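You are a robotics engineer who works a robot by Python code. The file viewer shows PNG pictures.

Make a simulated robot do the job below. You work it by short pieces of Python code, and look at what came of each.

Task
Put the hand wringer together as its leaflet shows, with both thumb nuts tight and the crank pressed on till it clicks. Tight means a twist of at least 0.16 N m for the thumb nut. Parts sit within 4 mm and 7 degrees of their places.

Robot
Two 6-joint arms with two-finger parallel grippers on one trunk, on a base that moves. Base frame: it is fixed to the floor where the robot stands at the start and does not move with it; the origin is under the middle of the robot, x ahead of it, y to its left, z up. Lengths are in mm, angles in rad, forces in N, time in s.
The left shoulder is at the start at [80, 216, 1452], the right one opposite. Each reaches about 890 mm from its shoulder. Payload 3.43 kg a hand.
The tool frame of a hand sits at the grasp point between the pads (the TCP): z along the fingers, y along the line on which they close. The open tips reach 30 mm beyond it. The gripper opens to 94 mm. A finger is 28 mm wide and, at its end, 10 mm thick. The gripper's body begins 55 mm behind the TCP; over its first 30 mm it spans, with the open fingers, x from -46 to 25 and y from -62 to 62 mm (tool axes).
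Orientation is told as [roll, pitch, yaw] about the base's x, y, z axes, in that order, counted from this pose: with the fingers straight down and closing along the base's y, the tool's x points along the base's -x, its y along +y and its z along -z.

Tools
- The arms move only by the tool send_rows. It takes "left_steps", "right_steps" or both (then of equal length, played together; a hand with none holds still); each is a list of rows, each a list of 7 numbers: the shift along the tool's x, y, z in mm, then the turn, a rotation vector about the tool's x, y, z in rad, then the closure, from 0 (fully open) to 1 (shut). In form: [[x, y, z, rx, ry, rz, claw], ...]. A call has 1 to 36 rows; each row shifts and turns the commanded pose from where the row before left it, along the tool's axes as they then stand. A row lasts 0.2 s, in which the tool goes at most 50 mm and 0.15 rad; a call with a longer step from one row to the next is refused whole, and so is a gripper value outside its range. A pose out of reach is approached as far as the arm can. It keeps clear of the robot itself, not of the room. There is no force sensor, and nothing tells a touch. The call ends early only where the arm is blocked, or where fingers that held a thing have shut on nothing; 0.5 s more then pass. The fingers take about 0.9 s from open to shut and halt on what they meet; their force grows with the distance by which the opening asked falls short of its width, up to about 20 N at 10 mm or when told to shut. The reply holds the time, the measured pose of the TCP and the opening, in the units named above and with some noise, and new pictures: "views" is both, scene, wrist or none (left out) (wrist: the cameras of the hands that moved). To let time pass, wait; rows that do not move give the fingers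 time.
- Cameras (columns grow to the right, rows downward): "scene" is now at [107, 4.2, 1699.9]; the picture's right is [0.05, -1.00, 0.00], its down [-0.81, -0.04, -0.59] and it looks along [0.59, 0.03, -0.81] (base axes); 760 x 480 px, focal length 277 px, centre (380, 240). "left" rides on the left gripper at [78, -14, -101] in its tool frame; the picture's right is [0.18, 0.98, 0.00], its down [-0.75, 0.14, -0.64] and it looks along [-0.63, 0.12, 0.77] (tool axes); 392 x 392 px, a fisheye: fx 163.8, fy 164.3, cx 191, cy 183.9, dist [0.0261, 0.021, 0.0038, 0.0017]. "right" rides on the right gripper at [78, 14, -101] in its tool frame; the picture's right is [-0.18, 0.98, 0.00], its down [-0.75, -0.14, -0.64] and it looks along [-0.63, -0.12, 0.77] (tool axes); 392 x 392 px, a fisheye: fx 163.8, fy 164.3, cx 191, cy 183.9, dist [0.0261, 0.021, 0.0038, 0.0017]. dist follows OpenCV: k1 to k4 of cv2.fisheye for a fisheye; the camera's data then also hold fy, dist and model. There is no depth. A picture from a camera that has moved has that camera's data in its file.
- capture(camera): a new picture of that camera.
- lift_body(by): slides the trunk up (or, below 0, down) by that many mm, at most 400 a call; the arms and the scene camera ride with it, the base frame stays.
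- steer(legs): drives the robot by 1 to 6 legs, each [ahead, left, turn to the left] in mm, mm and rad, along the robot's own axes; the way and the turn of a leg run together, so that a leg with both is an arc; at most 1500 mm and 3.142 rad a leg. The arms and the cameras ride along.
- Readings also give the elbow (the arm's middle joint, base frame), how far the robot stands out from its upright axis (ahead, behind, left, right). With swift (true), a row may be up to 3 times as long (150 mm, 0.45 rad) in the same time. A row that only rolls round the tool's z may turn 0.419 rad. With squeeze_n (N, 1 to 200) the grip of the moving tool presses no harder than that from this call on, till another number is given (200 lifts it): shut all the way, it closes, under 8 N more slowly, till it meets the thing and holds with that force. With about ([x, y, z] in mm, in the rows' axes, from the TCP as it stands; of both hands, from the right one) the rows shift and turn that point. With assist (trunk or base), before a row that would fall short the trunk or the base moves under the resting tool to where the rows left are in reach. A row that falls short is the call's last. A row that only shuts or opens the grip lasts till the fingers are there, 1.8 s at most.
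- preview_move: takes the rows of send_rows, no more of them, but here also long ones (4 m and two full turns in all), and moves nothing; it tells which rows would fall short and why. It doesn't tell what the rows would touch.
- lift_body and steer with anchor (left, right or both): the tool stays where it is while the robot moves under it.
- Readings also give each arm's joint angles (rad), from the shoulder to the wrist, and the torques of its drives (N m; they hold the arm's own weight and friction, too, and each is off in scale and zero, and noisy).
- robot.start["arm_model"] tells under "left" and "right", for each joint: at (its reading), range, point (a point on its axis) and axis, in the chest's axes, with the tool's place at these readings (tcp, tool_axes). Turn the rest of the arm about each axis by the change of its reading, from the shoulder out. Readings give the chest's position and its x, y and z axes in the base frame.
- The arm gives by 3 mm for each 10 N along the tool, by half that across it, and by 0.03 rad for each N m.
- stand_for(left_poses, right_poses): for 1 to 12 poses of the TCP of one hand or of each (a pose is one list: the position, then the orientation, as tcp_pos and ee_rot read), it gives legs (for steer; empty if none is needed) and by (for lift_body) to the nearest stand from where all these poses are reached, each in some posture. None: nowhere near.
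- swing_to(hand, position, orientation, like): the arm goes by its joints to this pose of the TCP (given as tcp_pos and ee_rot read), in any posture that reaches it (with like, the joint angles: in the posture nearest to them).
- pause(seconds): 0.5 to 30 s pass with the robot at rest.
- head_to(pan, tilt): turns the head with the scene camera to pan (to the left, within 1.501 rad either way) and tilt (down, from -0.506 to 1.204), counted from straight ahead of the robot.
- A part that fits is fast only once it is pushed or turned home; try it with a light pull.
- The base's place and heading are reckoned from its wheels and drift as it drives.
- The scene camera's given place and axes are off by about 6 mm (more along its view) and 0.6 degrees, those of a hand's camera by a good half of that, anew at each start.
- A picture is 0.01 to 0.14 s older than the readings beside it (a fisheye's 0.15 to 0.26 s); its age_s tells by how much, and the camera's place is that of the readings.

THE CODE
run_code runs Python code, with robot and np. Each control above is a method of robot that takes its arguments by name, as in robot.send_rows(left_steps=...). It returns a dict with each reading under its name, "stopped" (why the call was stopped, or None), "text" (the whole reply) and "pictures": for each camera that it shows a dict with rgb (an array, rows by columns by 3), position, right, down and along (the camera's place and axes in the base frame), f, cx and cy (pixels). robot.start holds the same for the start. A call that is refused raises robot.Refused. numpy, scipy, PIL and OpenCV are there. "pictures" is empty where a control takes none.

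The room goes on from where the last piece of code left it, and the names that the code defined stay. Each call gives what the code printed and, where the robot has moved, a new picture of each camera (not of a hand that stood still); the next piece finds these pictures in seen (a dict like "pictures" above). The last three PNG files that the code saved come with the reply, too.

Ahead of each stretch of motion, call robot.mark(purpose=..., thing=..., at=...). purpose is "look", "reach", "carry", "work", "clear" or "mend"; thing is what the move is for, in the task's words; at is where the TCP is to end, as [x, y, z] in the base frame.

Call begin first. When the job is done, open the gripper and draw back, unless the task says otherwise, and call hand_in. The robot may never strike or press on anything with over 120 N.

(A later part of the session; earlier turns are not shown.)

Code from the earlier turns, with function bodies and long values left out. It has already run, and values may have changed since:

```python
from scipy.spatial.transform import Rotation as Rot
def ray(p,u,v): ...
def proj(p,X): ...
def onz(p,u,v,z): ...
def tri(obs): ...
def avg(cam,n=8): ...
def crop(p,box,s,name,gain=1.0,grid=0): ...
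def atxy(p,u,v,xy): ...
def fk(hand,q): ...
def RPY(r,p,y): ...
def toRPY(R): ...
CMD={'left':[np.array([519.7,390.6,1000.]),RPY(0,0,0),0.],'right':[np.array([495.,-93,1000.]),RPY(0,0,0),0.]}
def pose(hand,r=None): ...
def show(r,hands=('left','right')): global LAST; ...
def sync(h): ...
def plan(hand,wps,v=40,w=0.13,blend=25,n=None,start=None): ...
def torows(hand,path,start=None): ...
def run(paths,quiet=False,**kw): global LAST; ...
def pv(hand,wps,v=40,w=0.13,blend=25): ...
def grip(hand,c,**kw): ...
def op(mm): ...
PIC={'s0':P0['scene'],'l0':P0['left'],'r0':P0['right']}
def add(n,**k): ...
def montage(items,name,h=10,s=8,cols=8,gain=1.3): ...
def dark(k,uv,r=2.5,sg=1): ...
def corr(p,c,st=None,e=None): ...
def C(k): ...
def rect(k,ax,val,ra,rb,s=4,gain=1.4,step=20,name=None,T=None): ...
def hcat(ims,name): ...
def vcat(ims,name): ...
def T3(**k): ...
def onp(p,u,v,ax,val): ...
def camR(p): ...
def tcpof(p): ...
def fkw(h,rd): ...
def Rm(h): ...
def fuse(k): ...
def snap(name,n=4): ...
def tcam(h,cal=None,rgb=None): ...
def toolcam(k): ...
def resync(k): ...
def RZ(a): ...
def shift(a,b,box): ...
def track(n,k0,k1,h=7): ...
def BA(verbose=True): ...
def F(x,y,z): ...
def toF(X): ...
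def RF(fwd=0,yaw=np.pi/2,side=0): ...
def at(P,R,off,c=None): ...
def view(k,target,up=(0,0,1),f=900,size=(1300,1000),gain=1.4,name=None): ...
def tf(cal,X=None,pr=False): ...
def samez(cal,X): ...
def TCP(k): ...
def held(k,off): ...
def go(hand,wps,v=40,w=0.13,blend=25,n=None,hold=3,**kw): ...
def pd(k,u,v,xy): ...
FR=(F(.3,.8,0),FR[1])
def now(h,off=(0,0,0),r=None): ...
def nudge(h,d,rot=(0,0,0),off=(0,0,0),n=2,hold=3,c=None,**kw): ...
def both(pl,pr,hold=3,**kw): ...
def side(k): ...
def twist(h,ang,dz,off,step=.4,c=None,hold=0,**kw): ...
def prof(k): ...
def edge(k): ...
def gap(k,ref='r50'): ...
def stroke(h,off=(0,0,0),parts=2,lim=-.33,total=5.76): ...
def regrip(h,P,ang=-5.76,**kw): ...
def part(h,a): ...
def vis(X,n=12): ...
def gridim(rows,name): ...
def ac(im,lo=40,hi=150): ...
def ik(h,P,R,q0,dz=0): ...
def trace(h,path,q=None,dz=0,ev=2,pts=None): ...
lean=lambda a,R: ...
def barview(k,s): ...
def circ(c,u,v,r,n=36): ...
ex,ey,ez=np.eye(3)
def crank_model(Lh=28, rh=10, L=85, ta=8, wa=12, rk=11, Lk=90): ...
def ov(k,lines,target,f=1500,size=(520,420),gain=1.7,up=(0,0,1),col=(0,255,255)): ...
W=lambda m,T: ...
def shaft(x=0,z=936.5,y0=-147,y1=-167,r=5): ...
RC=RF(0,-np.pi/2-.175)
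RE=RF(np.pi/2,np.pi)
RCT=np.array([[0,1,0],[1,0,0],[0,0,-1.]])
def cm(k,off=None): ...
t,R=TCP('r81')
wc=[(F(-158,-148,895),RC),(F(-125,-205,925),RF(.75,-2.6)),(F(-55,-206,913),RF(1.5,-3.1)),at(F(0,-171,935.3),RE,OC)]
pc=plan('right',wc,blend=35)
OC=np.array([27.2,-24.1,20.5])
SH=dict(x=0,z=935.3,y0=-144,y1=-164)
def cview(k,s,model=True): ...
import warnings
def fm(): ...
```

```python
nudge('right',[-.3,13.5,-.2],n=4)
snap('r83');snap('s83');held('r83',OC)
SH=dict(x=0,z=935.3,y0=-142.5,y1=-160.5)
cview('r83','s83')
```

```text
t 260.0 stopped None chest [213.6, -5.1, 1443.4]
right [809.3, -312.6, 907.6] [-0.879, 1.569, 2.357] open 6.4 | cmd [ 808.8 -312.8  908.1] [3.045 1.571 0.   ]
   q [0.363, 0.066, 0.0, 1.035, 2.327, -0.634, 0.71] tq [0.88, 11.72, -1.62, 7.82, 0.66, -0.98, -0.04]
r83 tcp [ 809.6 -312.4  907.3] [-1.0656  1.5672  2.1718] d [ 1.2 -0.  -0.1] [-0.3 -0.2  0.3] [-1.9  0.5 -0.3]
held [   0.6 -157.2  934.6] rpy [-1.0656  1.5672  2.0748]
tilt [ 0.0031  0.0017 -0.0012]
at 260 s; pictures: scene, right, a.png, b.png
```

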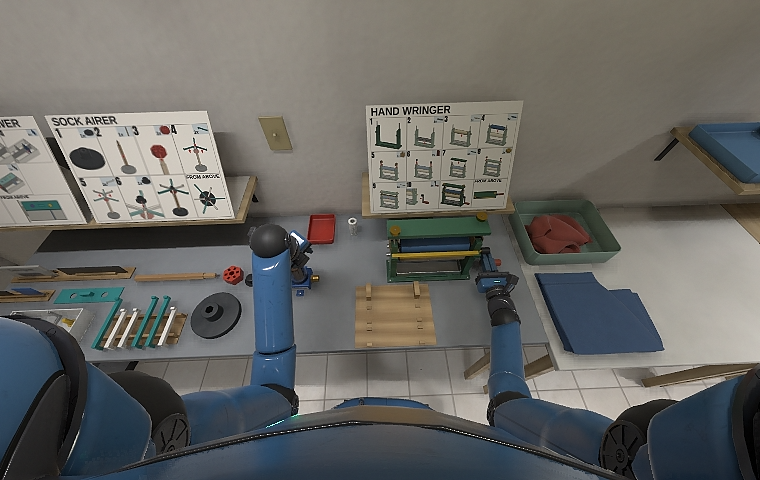

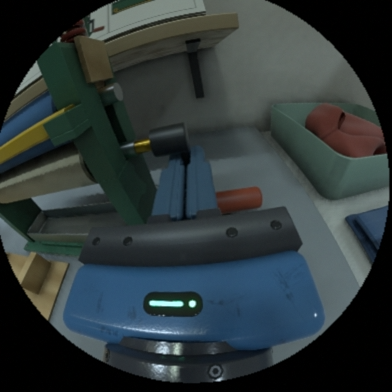

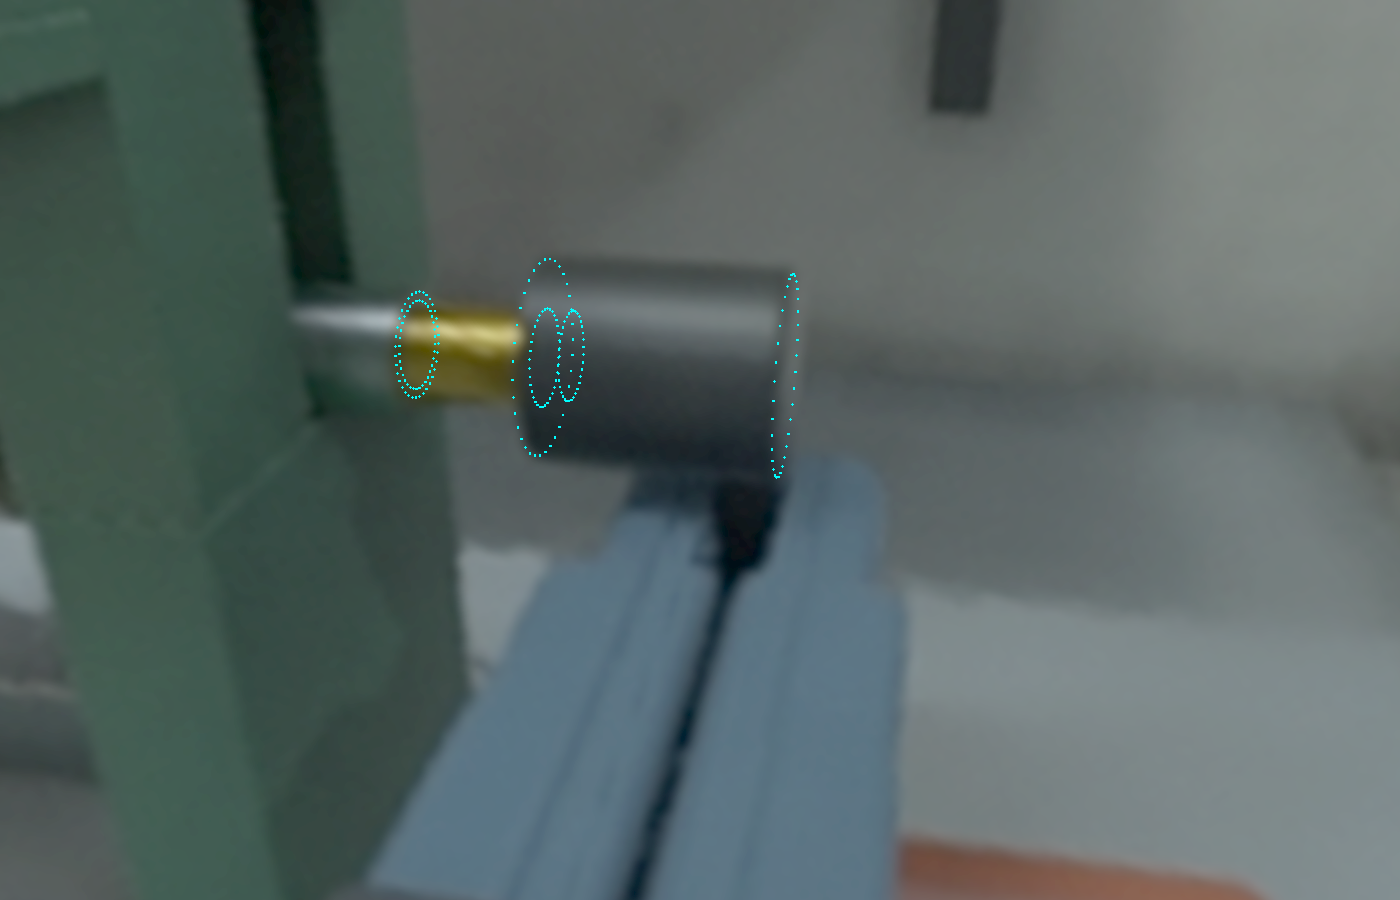

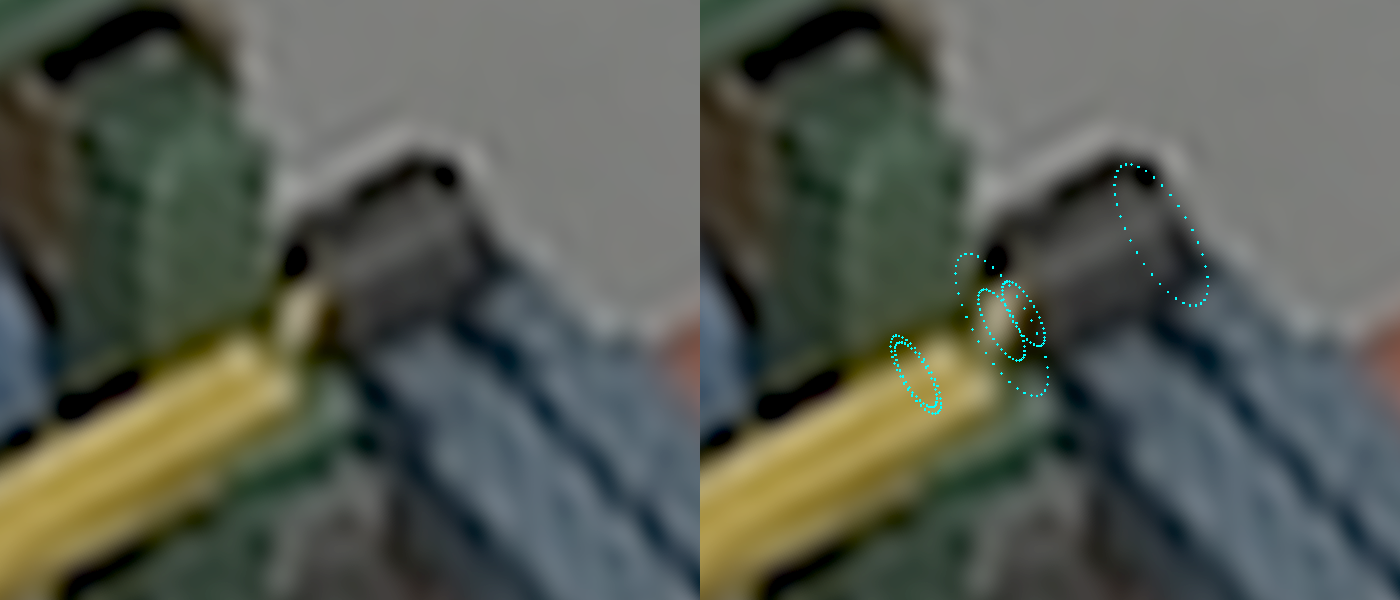

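```python
robot.mark(purpose='work',thing='crank',at=[float(x) for x in at(F(0.5,-142,935),RE,OC)[0]])
def st(r):
    p,R,_=CMD['right'];print(r['clock'],'cmd',toF(p+R@OC).round(1),'now',now('right',OC),'open',r['right_opening'],'tq',r['right_joint torques'],r['stopped'])
r=nudge('right',[0,10.5,.3],n=4,hold=0,quiet=True);st(r)
if abs(r['right_joint torques'][0]-.8)<3:
    r=nudge('right',[0,3,0],n=2,hold=2,quiet=True);st(r)
snap('r84');snap('s84');held('r84',OC)
cview('r84','s84')
```

```text
261.1 cmd [  -0.3 -147.   935.6] now [  -0.4 -147.3  934.7] open 6.4 tq [-0.03, 11.42, -1.89, 8.34, 0.66, -1.16, -0.06] None
261.9 cmd [  -0.3 -144.   935.6] now [  -0.1 -144.6  935.3] open 6.4 tq [0.68, 12.39, -1.83, 8.06, 0.58, -1.34, -0.06] None
r84 tcp [ 808.  -300.4  907.8] [-0.9953  1.5665  2.2418] d [ 0.5 -0.8 -0.3] [0.1 0.2 0.4] [-1.2  1.2 -0.1]
held [   0.2 -145.2  935.1] rpy [-0.9953  1.5665  2.1448]
tilt [ 0.0036  0.0023 -0.0015]
at 262 s; pictures: scene, right, a.png, b.png
```

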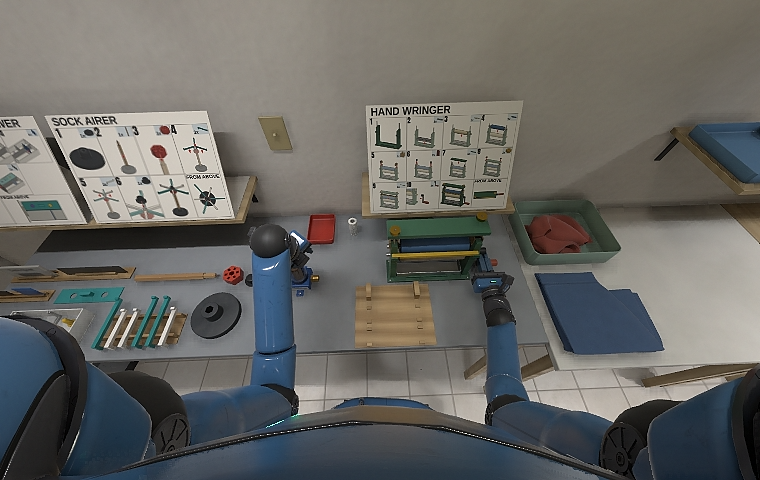

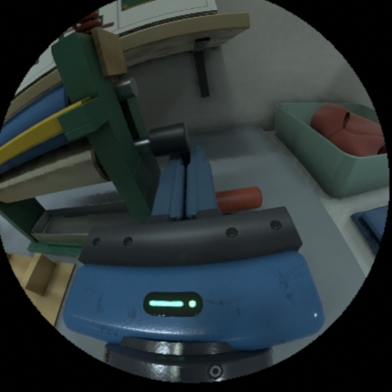

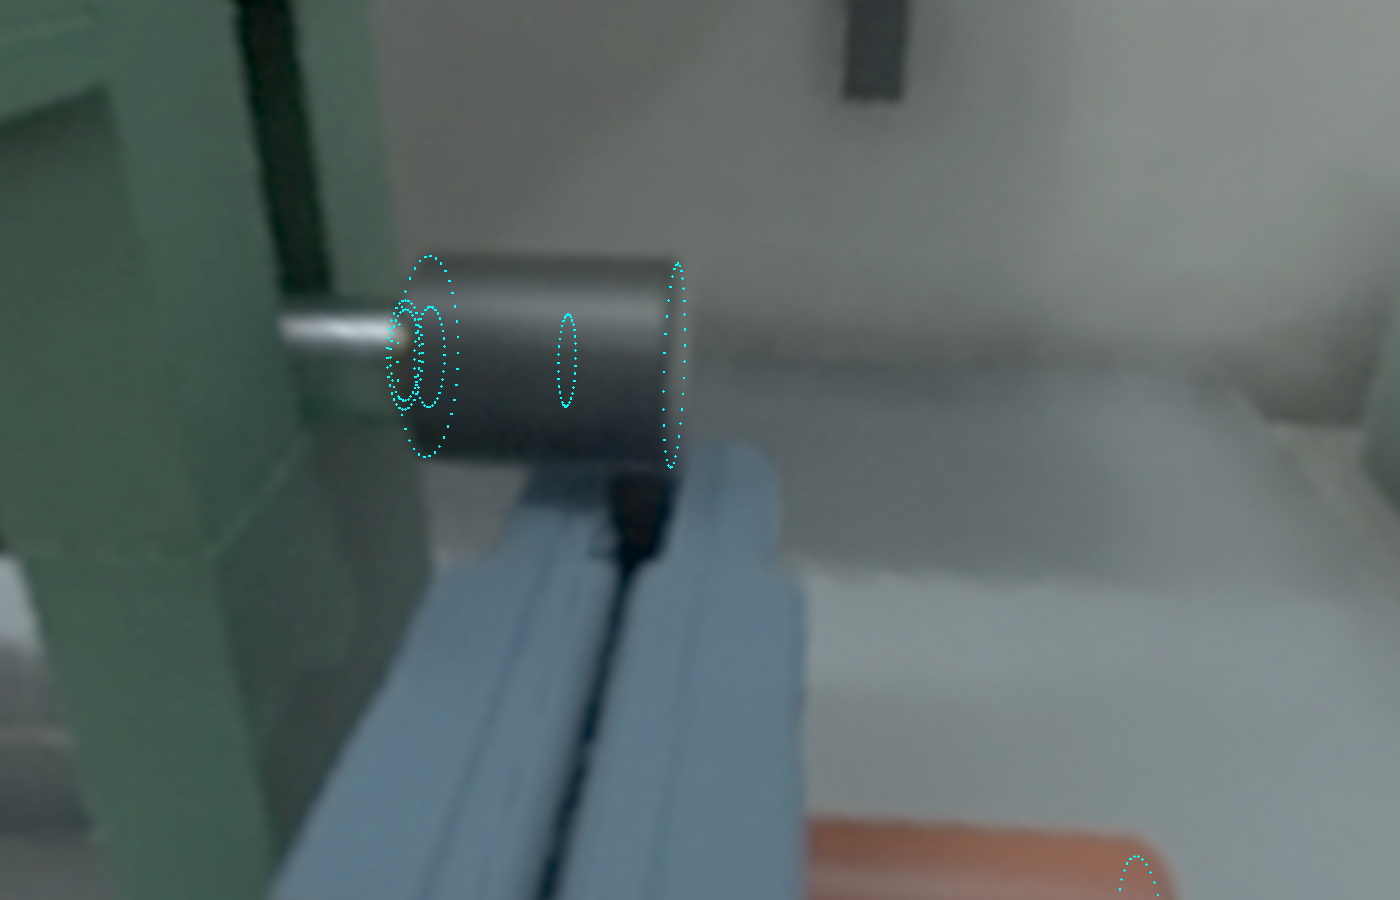

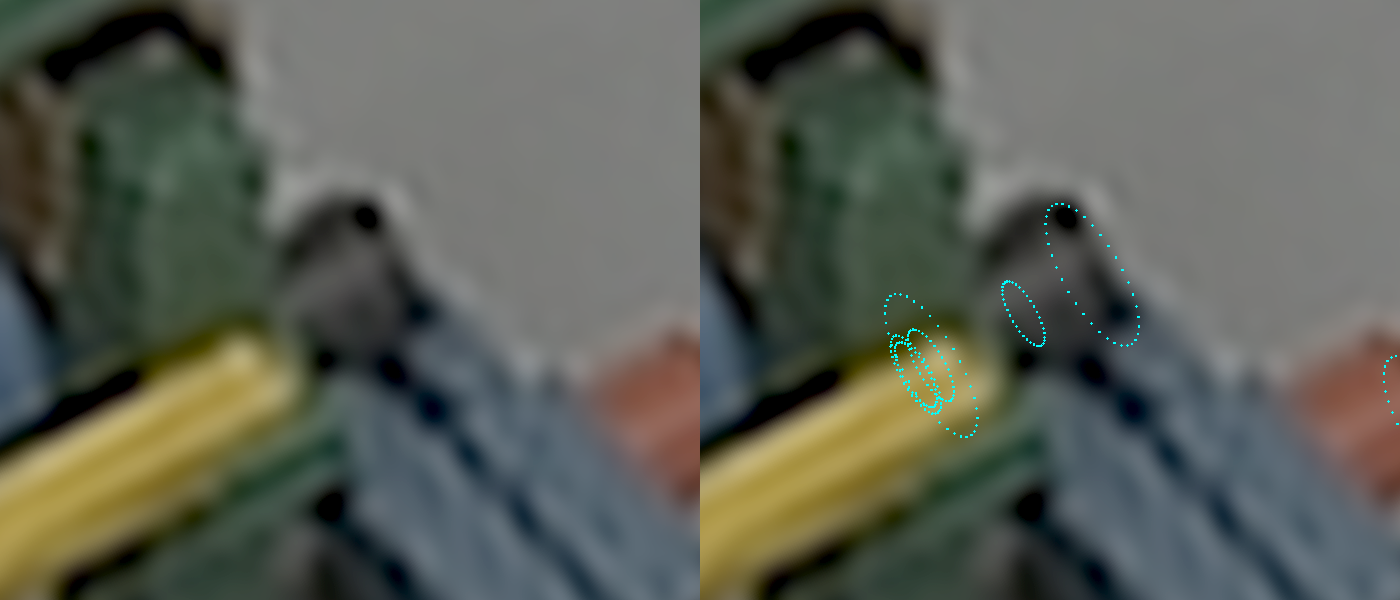

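```python
for i in range(4):
    r=nudge('right',[0,2,0],n=1,hold=1,quiet=True);st(r)
    if abs(r['right_joint torques'][0]-.6)>7 or r['right_opening']>7.2 or r['stopped']: break
import time;time.sleep(.4)
snap('r85');snap('s85');held('r85',OC)
cview('r85','s85')
def side(ks,name='c.png'): vcat([ac(rect(k,'x',0,(905,960),(-190,-60),s=8,step=10,T=FR,gain=1.8),30,190) for k in ks],name)
side(['r83','r84','r85'])
```

```text
262.4 cmd [  -0.3 -142.   935.6] now [  -0.3 -143.7  935.5] open 6.4 tq [-0.73, 11.13, -1.68, 8.21, 0.45, -1.42, -0.11] None
262.9 cmd [  -0.3 -140.   935.6] now [  -0.3 -143.3  935.2] open 6.4 tq [-1.79, 10.36, -1.88, 7.92, 0.04, -1.81, -0.13] None
263.4 cmd [  -0.3 -138.   935.6] now [   0.9 -142.2  935.7] open 6.4 tq [-3.36, 9.74, -1.78, 7.75, -0.27, -2.43, 0.14] None
264.0 cmd [  -0.3 -136.   935.6] now [   0.7 -141.8  935.4] open 6.4 tq [-5.85, 8.78, -1.87, 7.61, -0.52, -2.61, 0.0] None
r85 tcp [ 808.  -297.2  907.9] [-0.9061  1.5666  2.3231] d [ 0.  -0.6 -0.4] [0.1 0.3 0.6] [-0.3  0.5 -0.3]
held [   0.7 -142.2  935.2] rpy [-0.9061  1.5666  2.2261]
tilt [ 0.0033  0.0026 -0.0094]
at 264 s; pictures: scene, a.png, b.png, c.png
```

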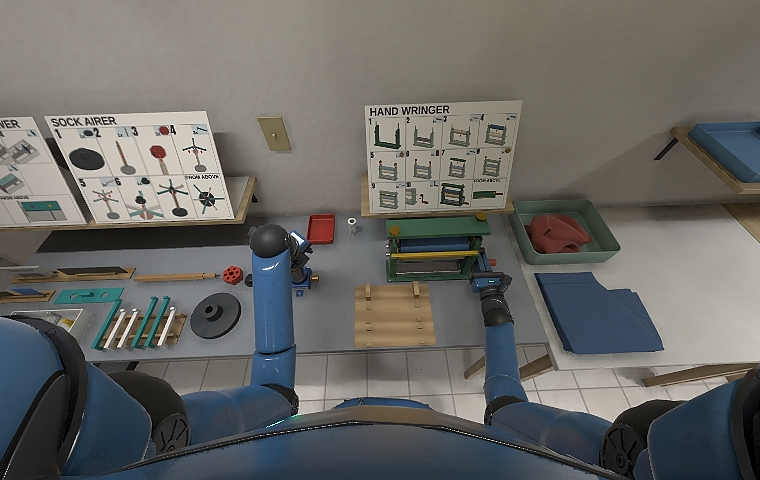

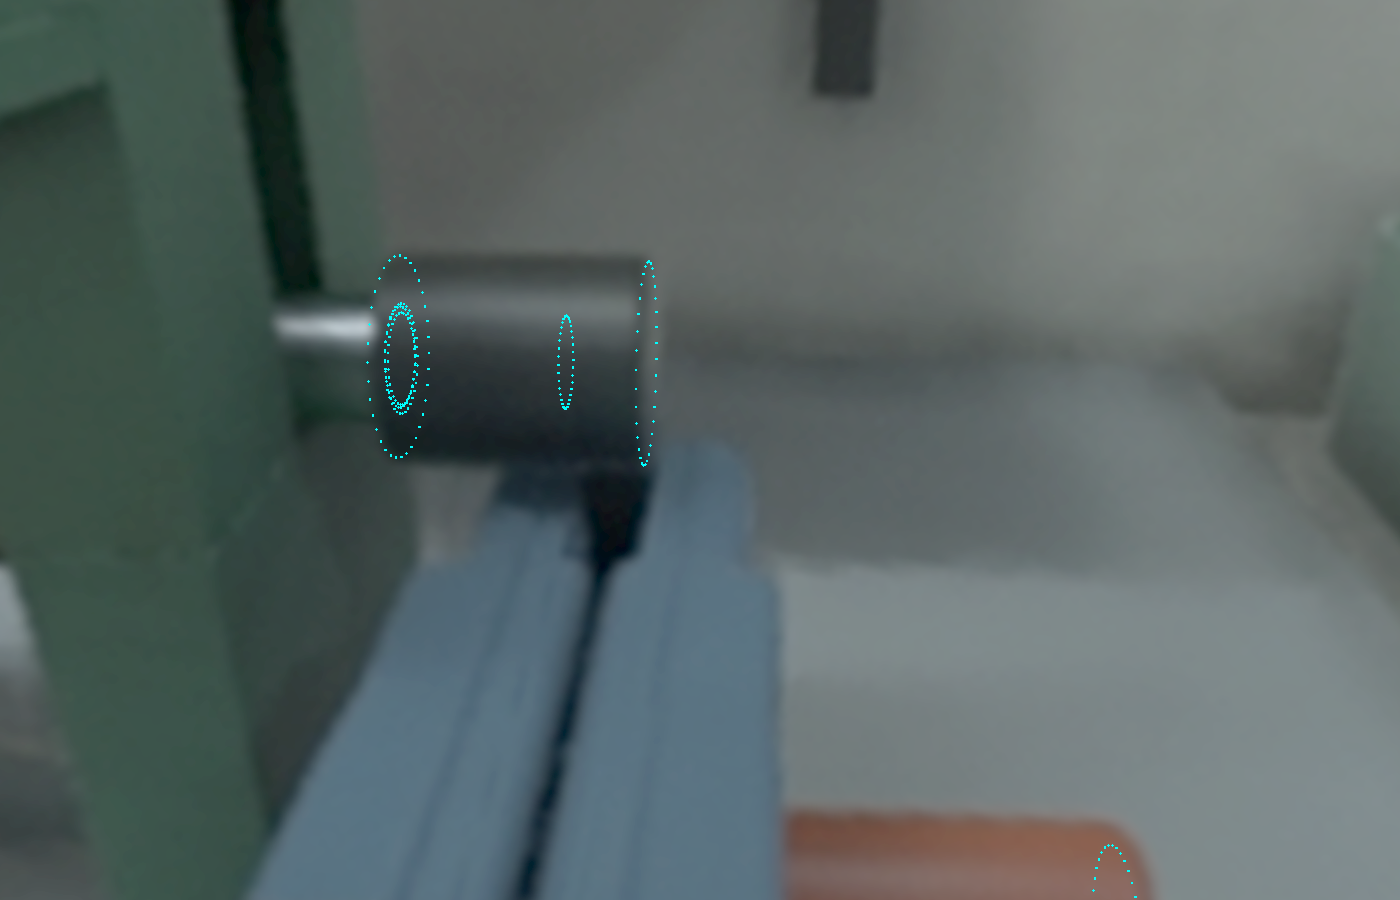

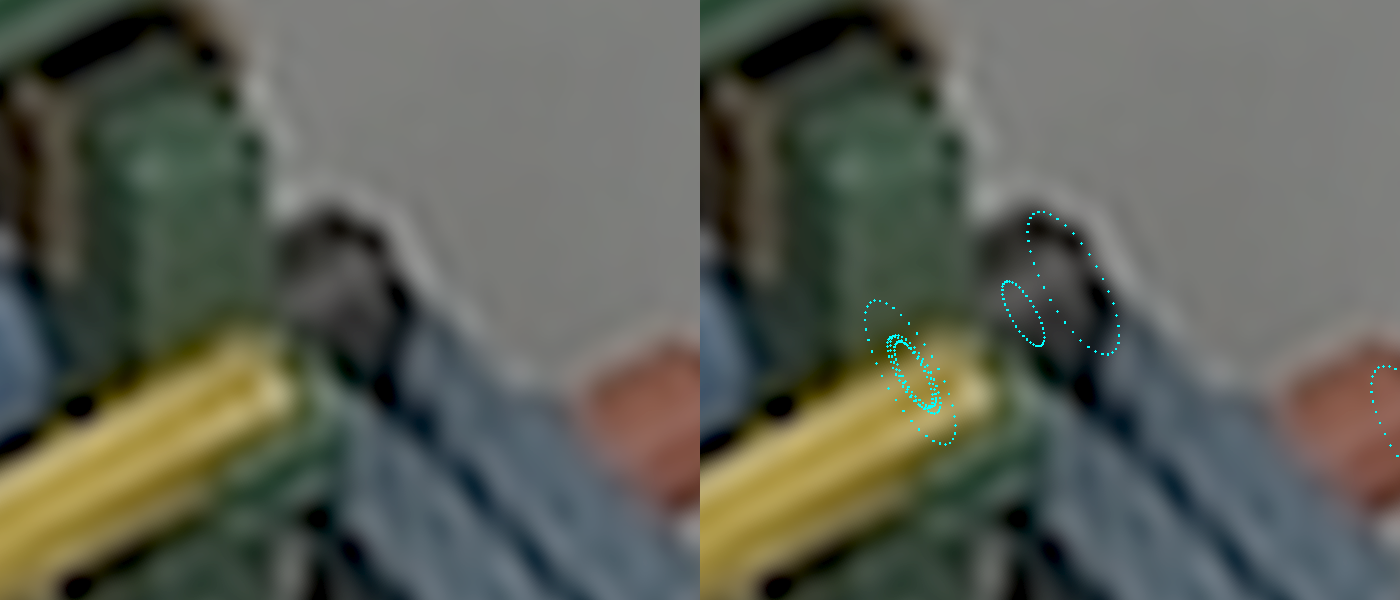

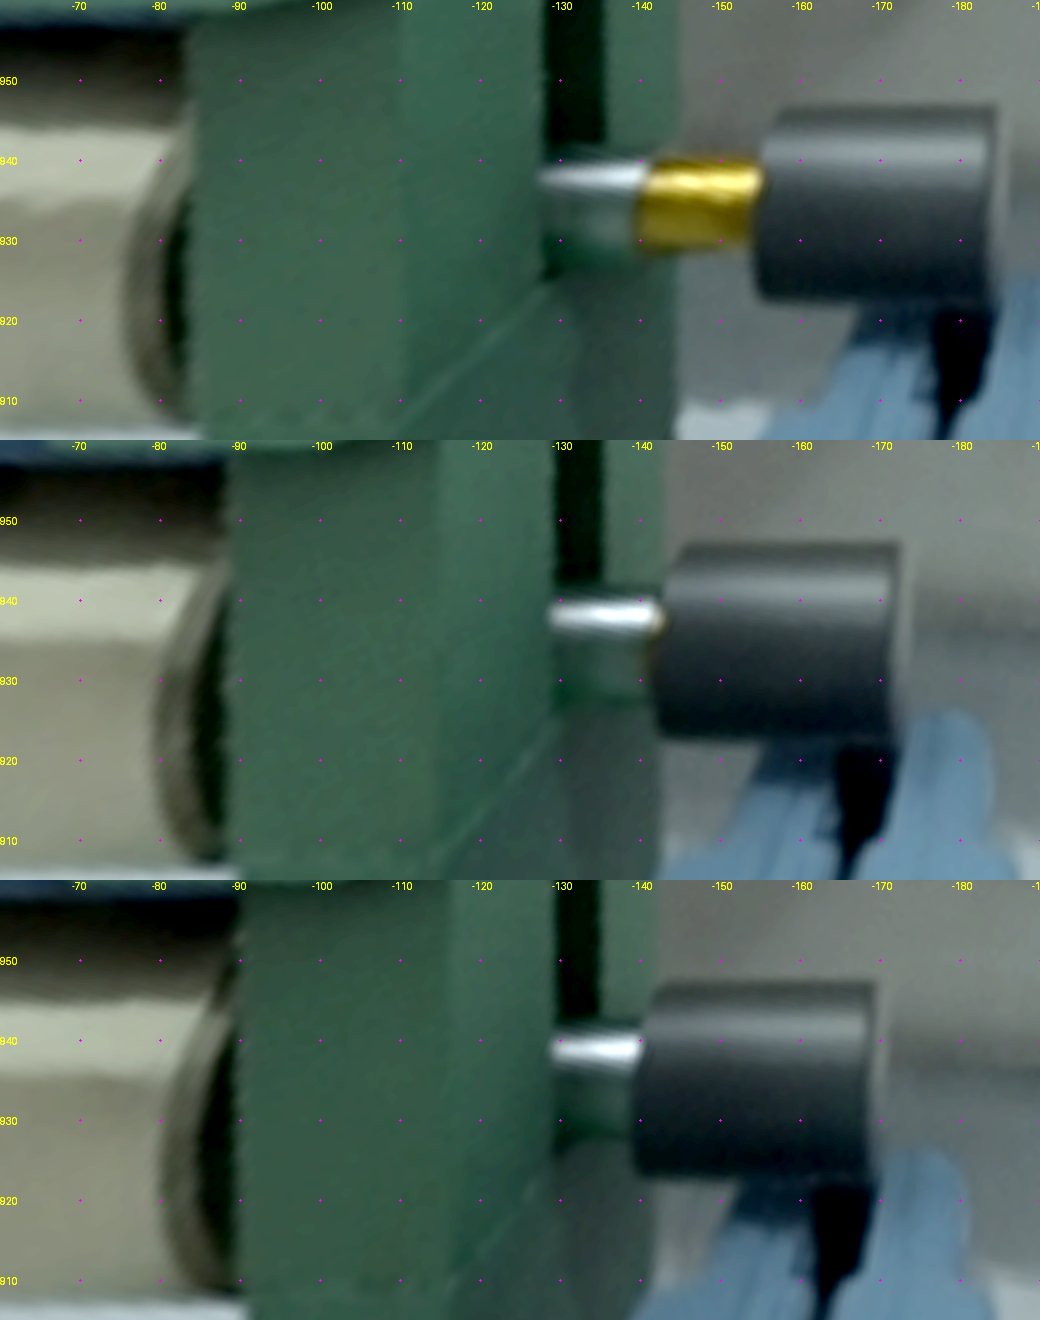

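```python
for i in range(3):
    r=nudge('right',[0,2.2,0],n=1,hold=1,quiet=True);st(r)
    if abs(r['right_joint torques'][0]-.6)>12 or r['right_opening']>7.2 or r['stopped']: break
time.sleep(.4)
snap('r86');snap('s86');held('r86',OC)
cview('r86','s86')
side(['r84','r85','r86'])
```

```text
264.5 cmd [  -0.3 -133.8  935.6] now [   0.8 -142.   936.1] open 6.5 tq [-8.69, 7.85, -1.75, 7.06, -1.25, -3.31, 0.08] None
265.0 cmd [  -0.3 -131.6  935.6] now [   0.7 -141.5  935.7] open 6.5 tq [-11.25, 7.07, -1.93, 6.91, -1.59, -3.91, 0.05] None
265.4 cmd [  -0.3 -129.4  935.6] now [   0.8 -141.4  935.3] open 6.6 tq [-12.46, 6.64, -1.63, 6.89, -1.84, -4.13, 0.03] None
r86 tcp [ 808.2 -296.6  907.9] [-1.3009  1.5661  1.9167] d [ 0.6 -0.5 -0.1] [-0.3  0.3 -0.1] [-0.6  0.6  0.5]
held [   1.2 -141.8  935.2] rpy [-1.3009  1.5661  1.8197]
tilt [ 0.0045  0.0012 -0.021 ]
at 265 s; pictures: scene, right, a.png, b.png, c.png
```

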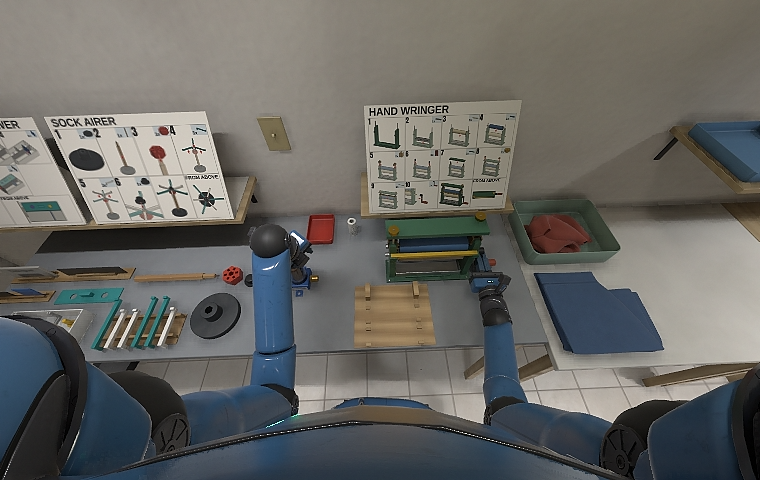

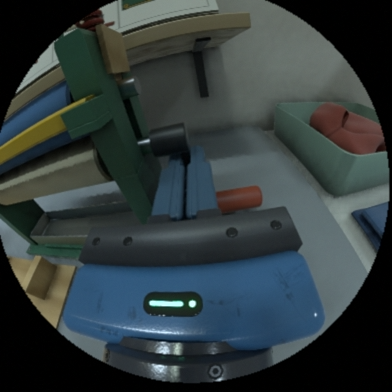

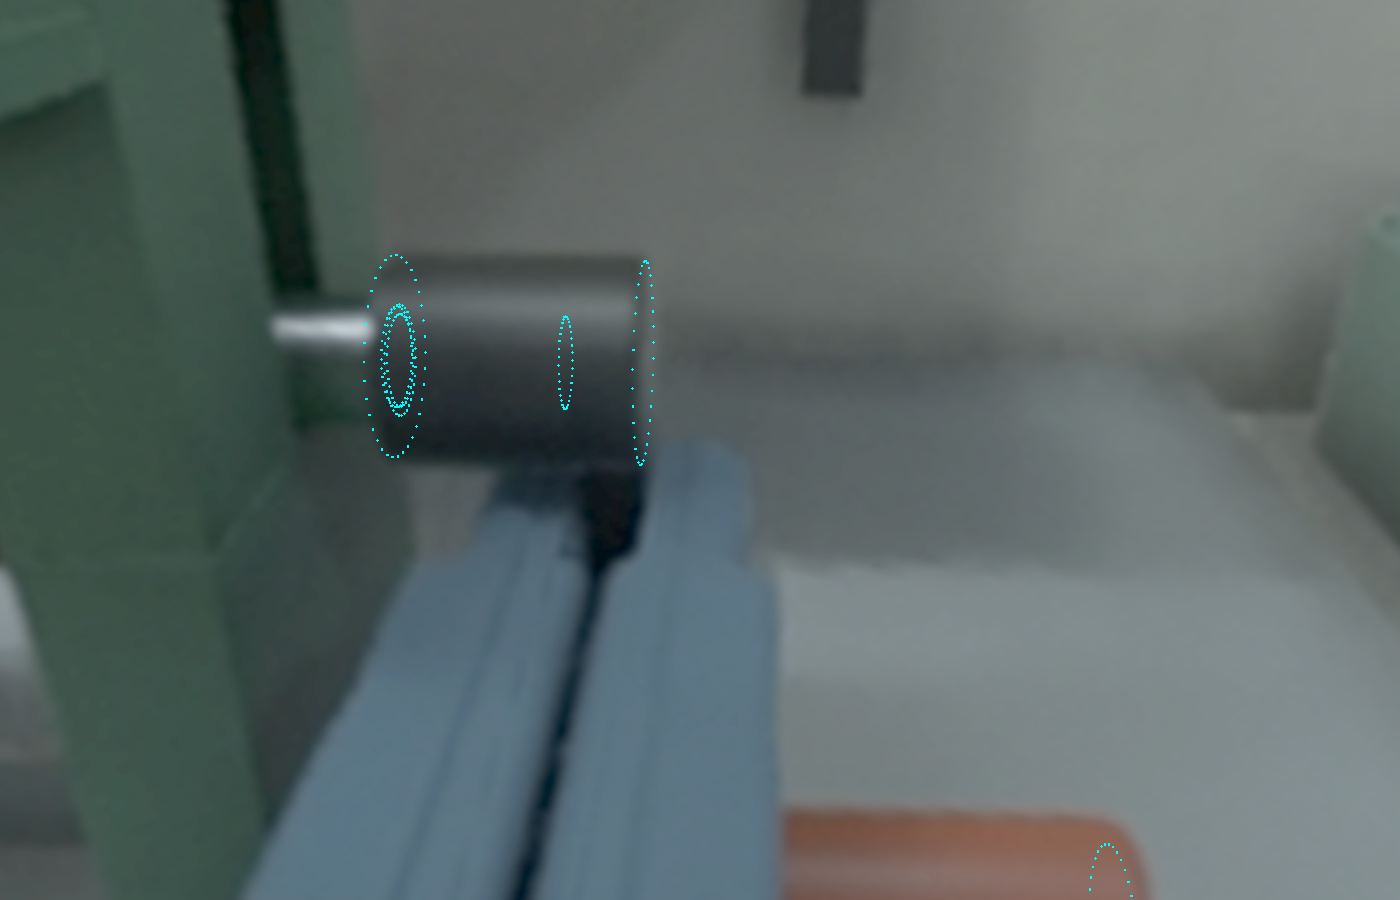

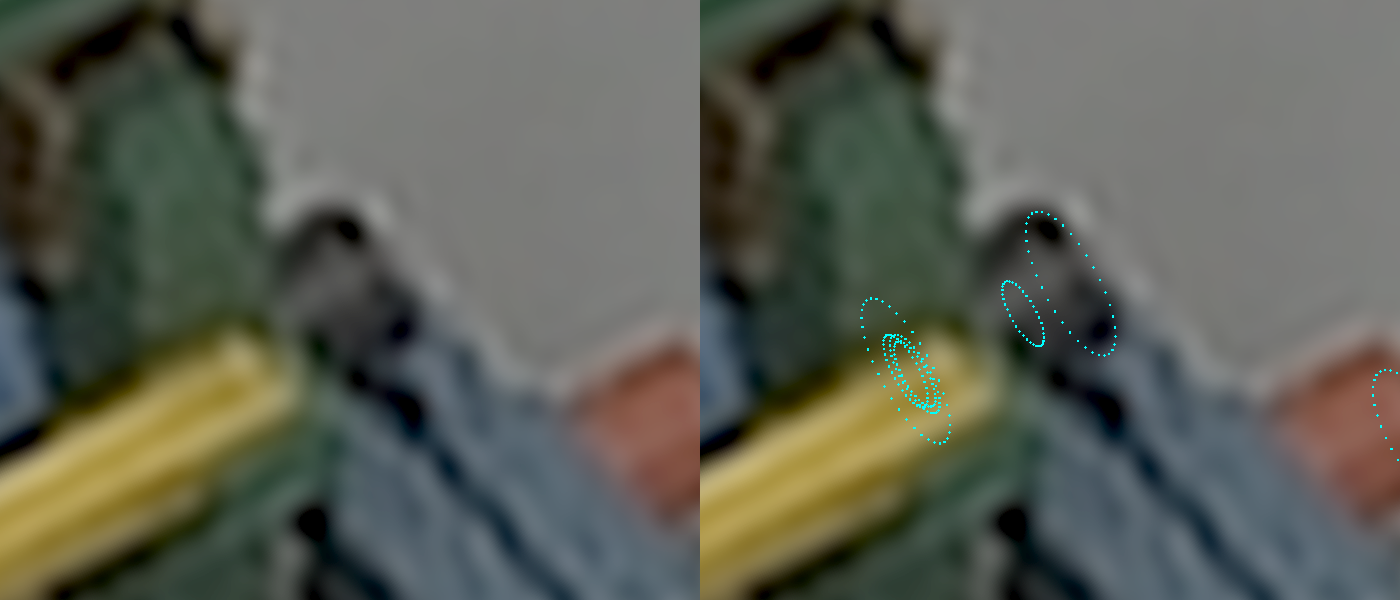

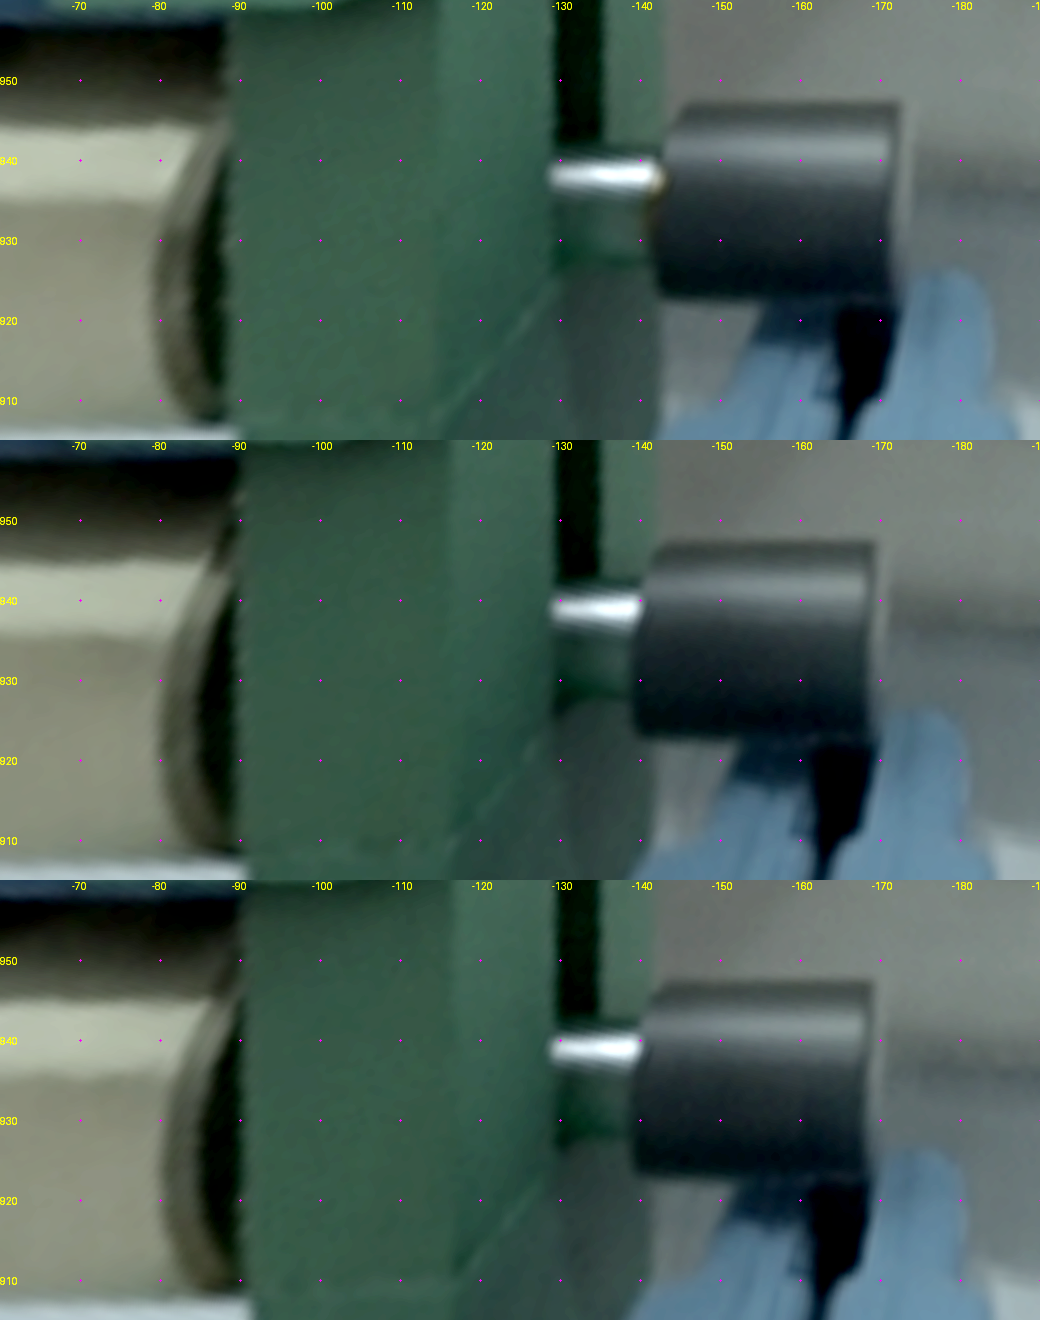

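```python
r=nudge('right',[0,-16.4,0],n=5,hold=3,quiet=True);st(r)
snap('r87');snap('s87');held('r87',OC)
cview('r87','s87')
side(['r84','r86','r87'])
```

```text
267.1 cmd [  -0.3 -145.8  935.6] now [   0.6 -142.2  934.5] open 6.2 tq [4.76, 13.09, -1.84, 8.77, 1.31, -0.28, -0.01] None
r87 tcp [ 808.2 -297.6  907.2] [-0.1044  1.5674  3.1392] d [-0.1 -0.1 -0.2] [ 0.2 -0.2  0.2] [-0.2  0.5 -0. ]
held [   0.6 -142.2  934.3] rpy [-0.1044  1.5674  3.0422]
tilt [0.0003 0.0034 0.005 ]
at 267 s; pictures: scene, right, left, a.png, b.png, c.png
```

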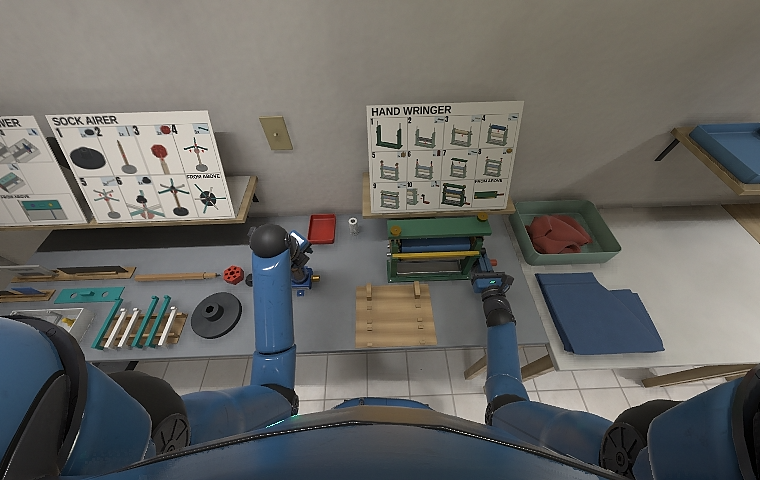

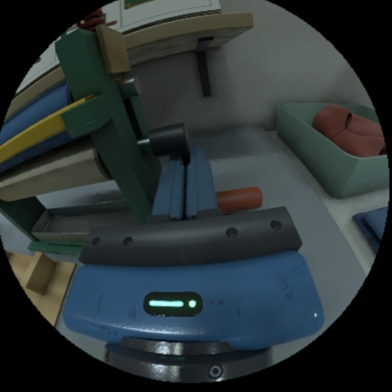

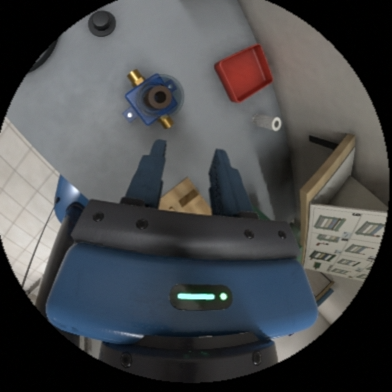

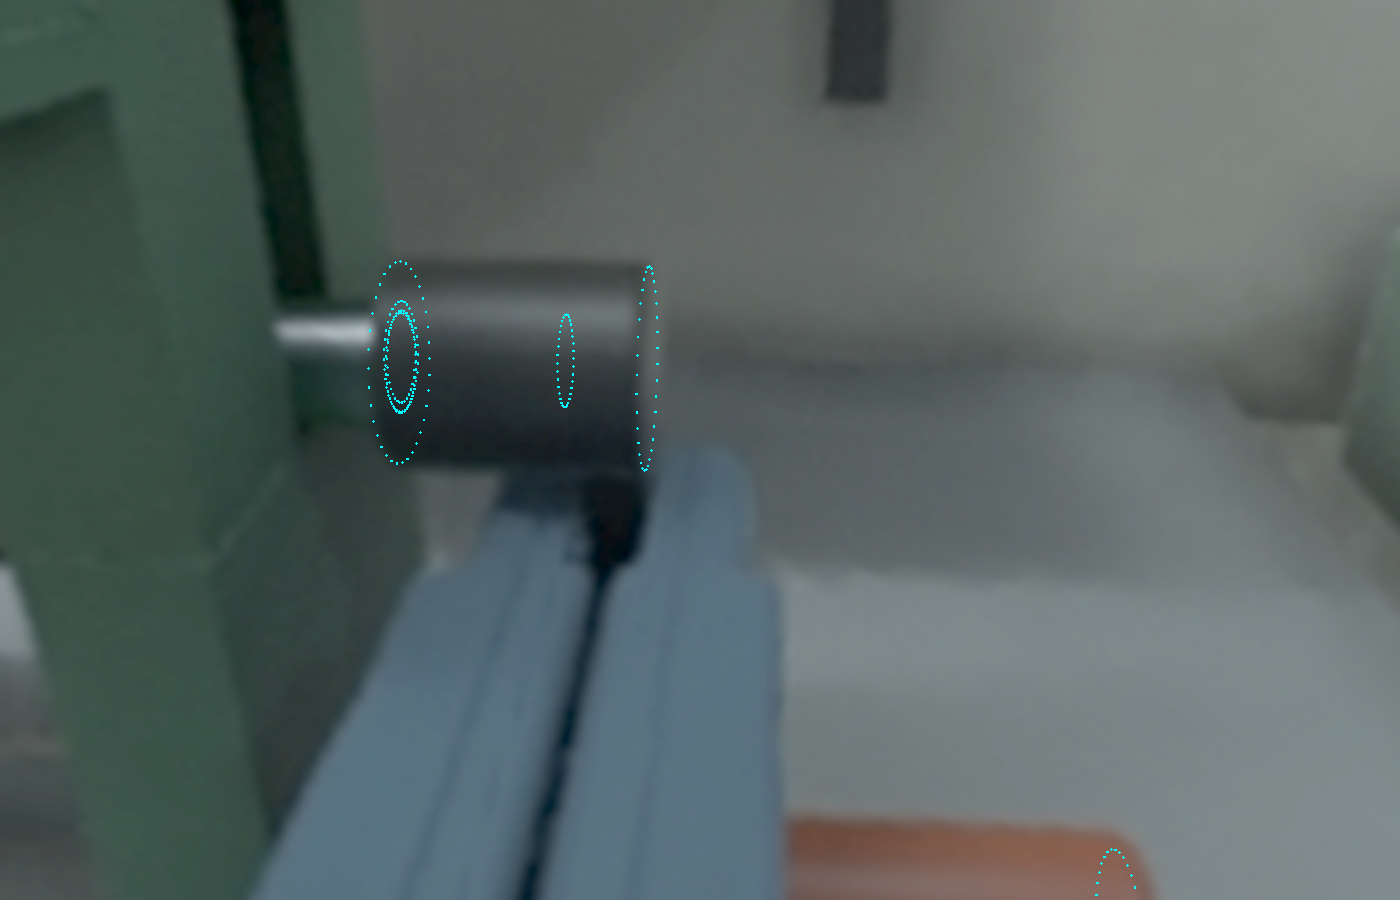

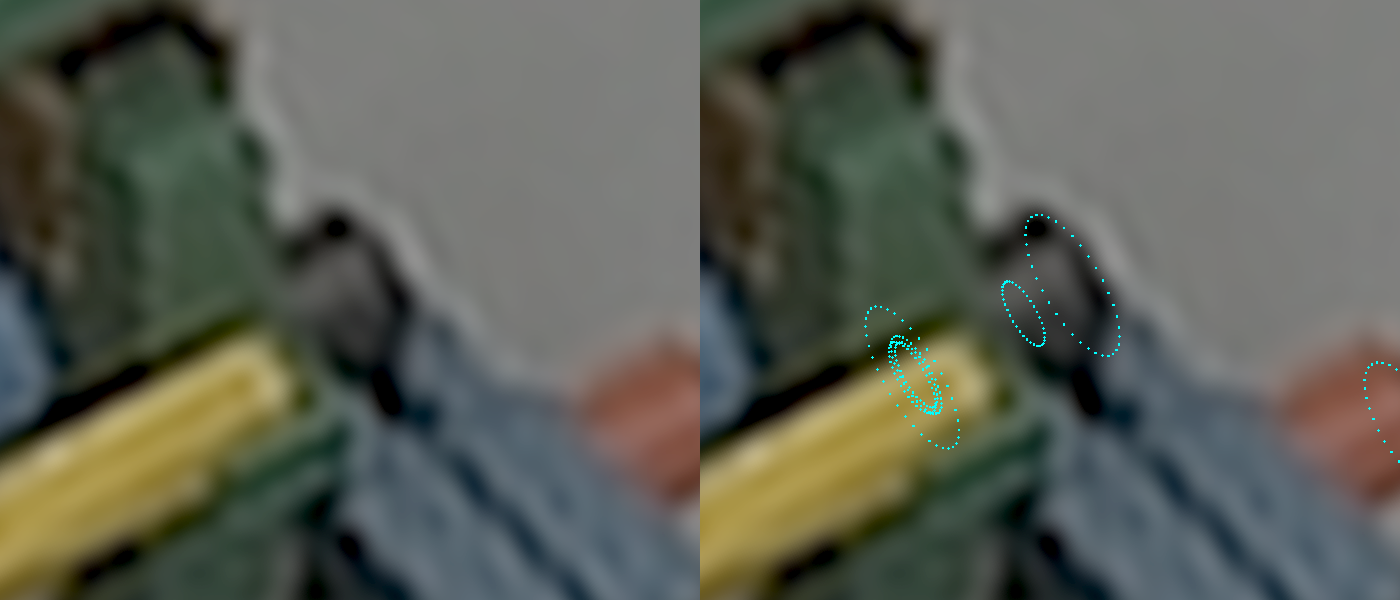

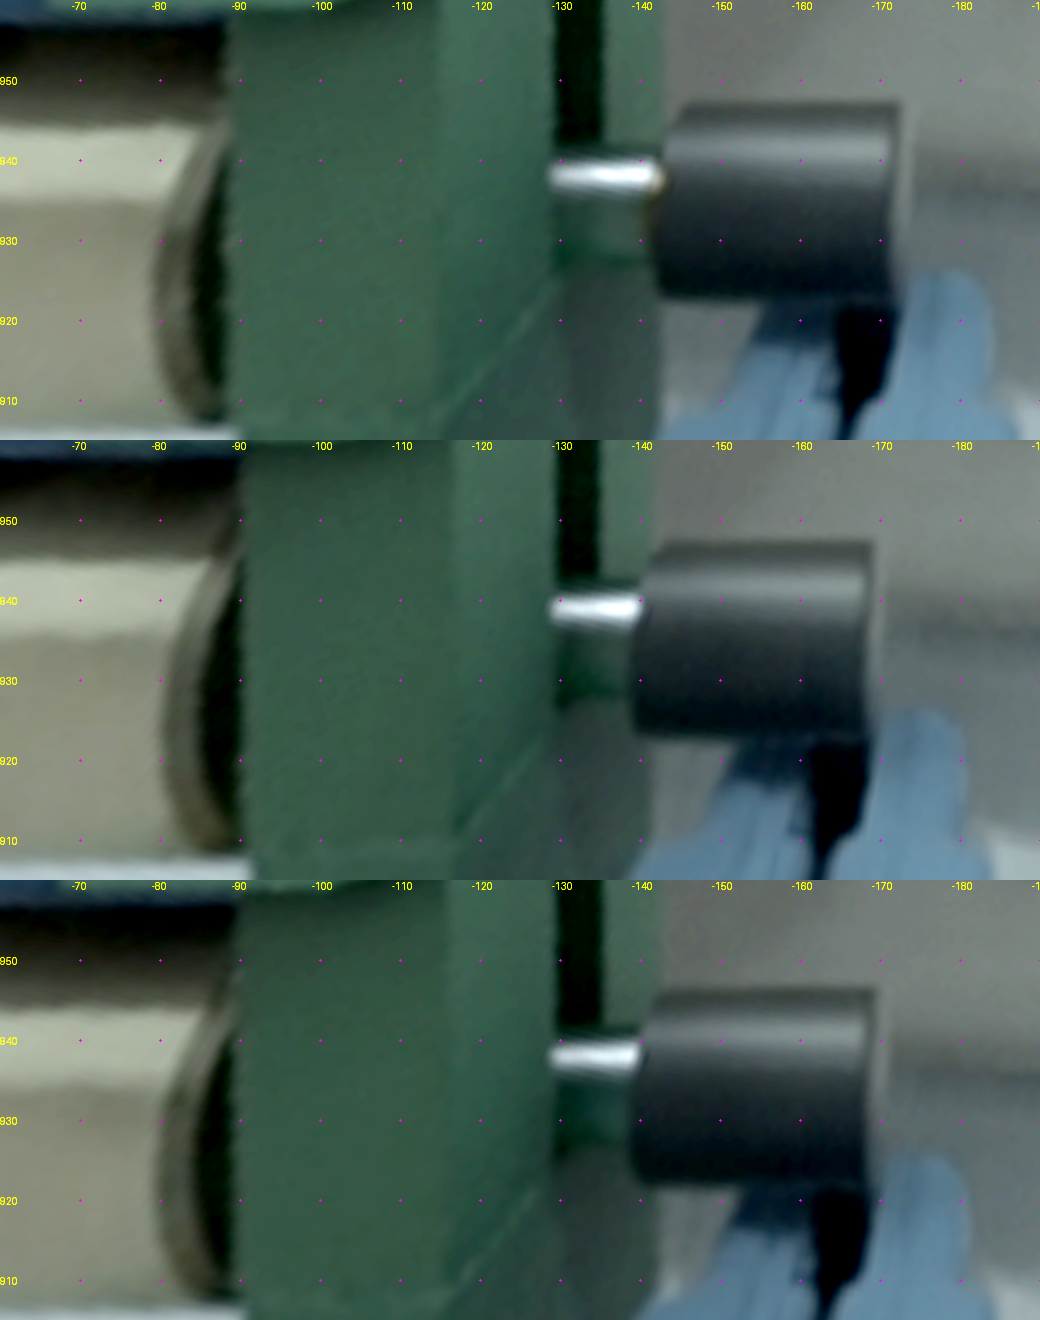

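```python
PB=F(-170,-195,965)
robot.mark(purpose='clear',thing='crank',at=[float(x) for x in PB])
r=nudge('right',[0,3.7,-.3],n=1,hold=0,quiet=True);st(r)
r=grip('right',op(19),quiet=True);st(r)
p,R,c=CMD['right']
wz=[(p-R[:,2]*45,R,op(19)),(PB,RF(1.35,np.pi),op(60))]
t=robot.preview_move(right_steps=torows('right',plan('right',wz)))['text'];print(t)
if t.startswith('every') and r['right_opening']>14:
    go('right',wz)
    snap('r88');snap('s88')
    ov('r88',[],F(-10,-110,965),f=650,size=(1400,1000),gain=1.7).save('a.png')
    crop(PIC['s88'],(365,195,525,300),8,'b.png',1.25)
```

```text
267.7 cmd [  -0.3 -142.1  935.3] now [   0.7 -142.   934.6] open 6.2 tq [2.23, 11.6, -2.03, 8.63, 1.05, -0.81, 0.0] None
268.4 cmd [  -0.3 -142.1  935.3] now [  -0.1 -141.8  936.4] open 19.4 tq [1.06, 9.63, -1.84, 7.12, 0.55, -0.76, -0.09] None
right hand would fall short: row 5, 6 (row 5: the arm would meet the robot's body; short by 24.0 mm and 0.035 rad; the last pose is in reach with the trunk moved by -250.0 mm; with assist the robot looks for a place from which the rows are in reach)
at 268 s; pictures: scene, right
```

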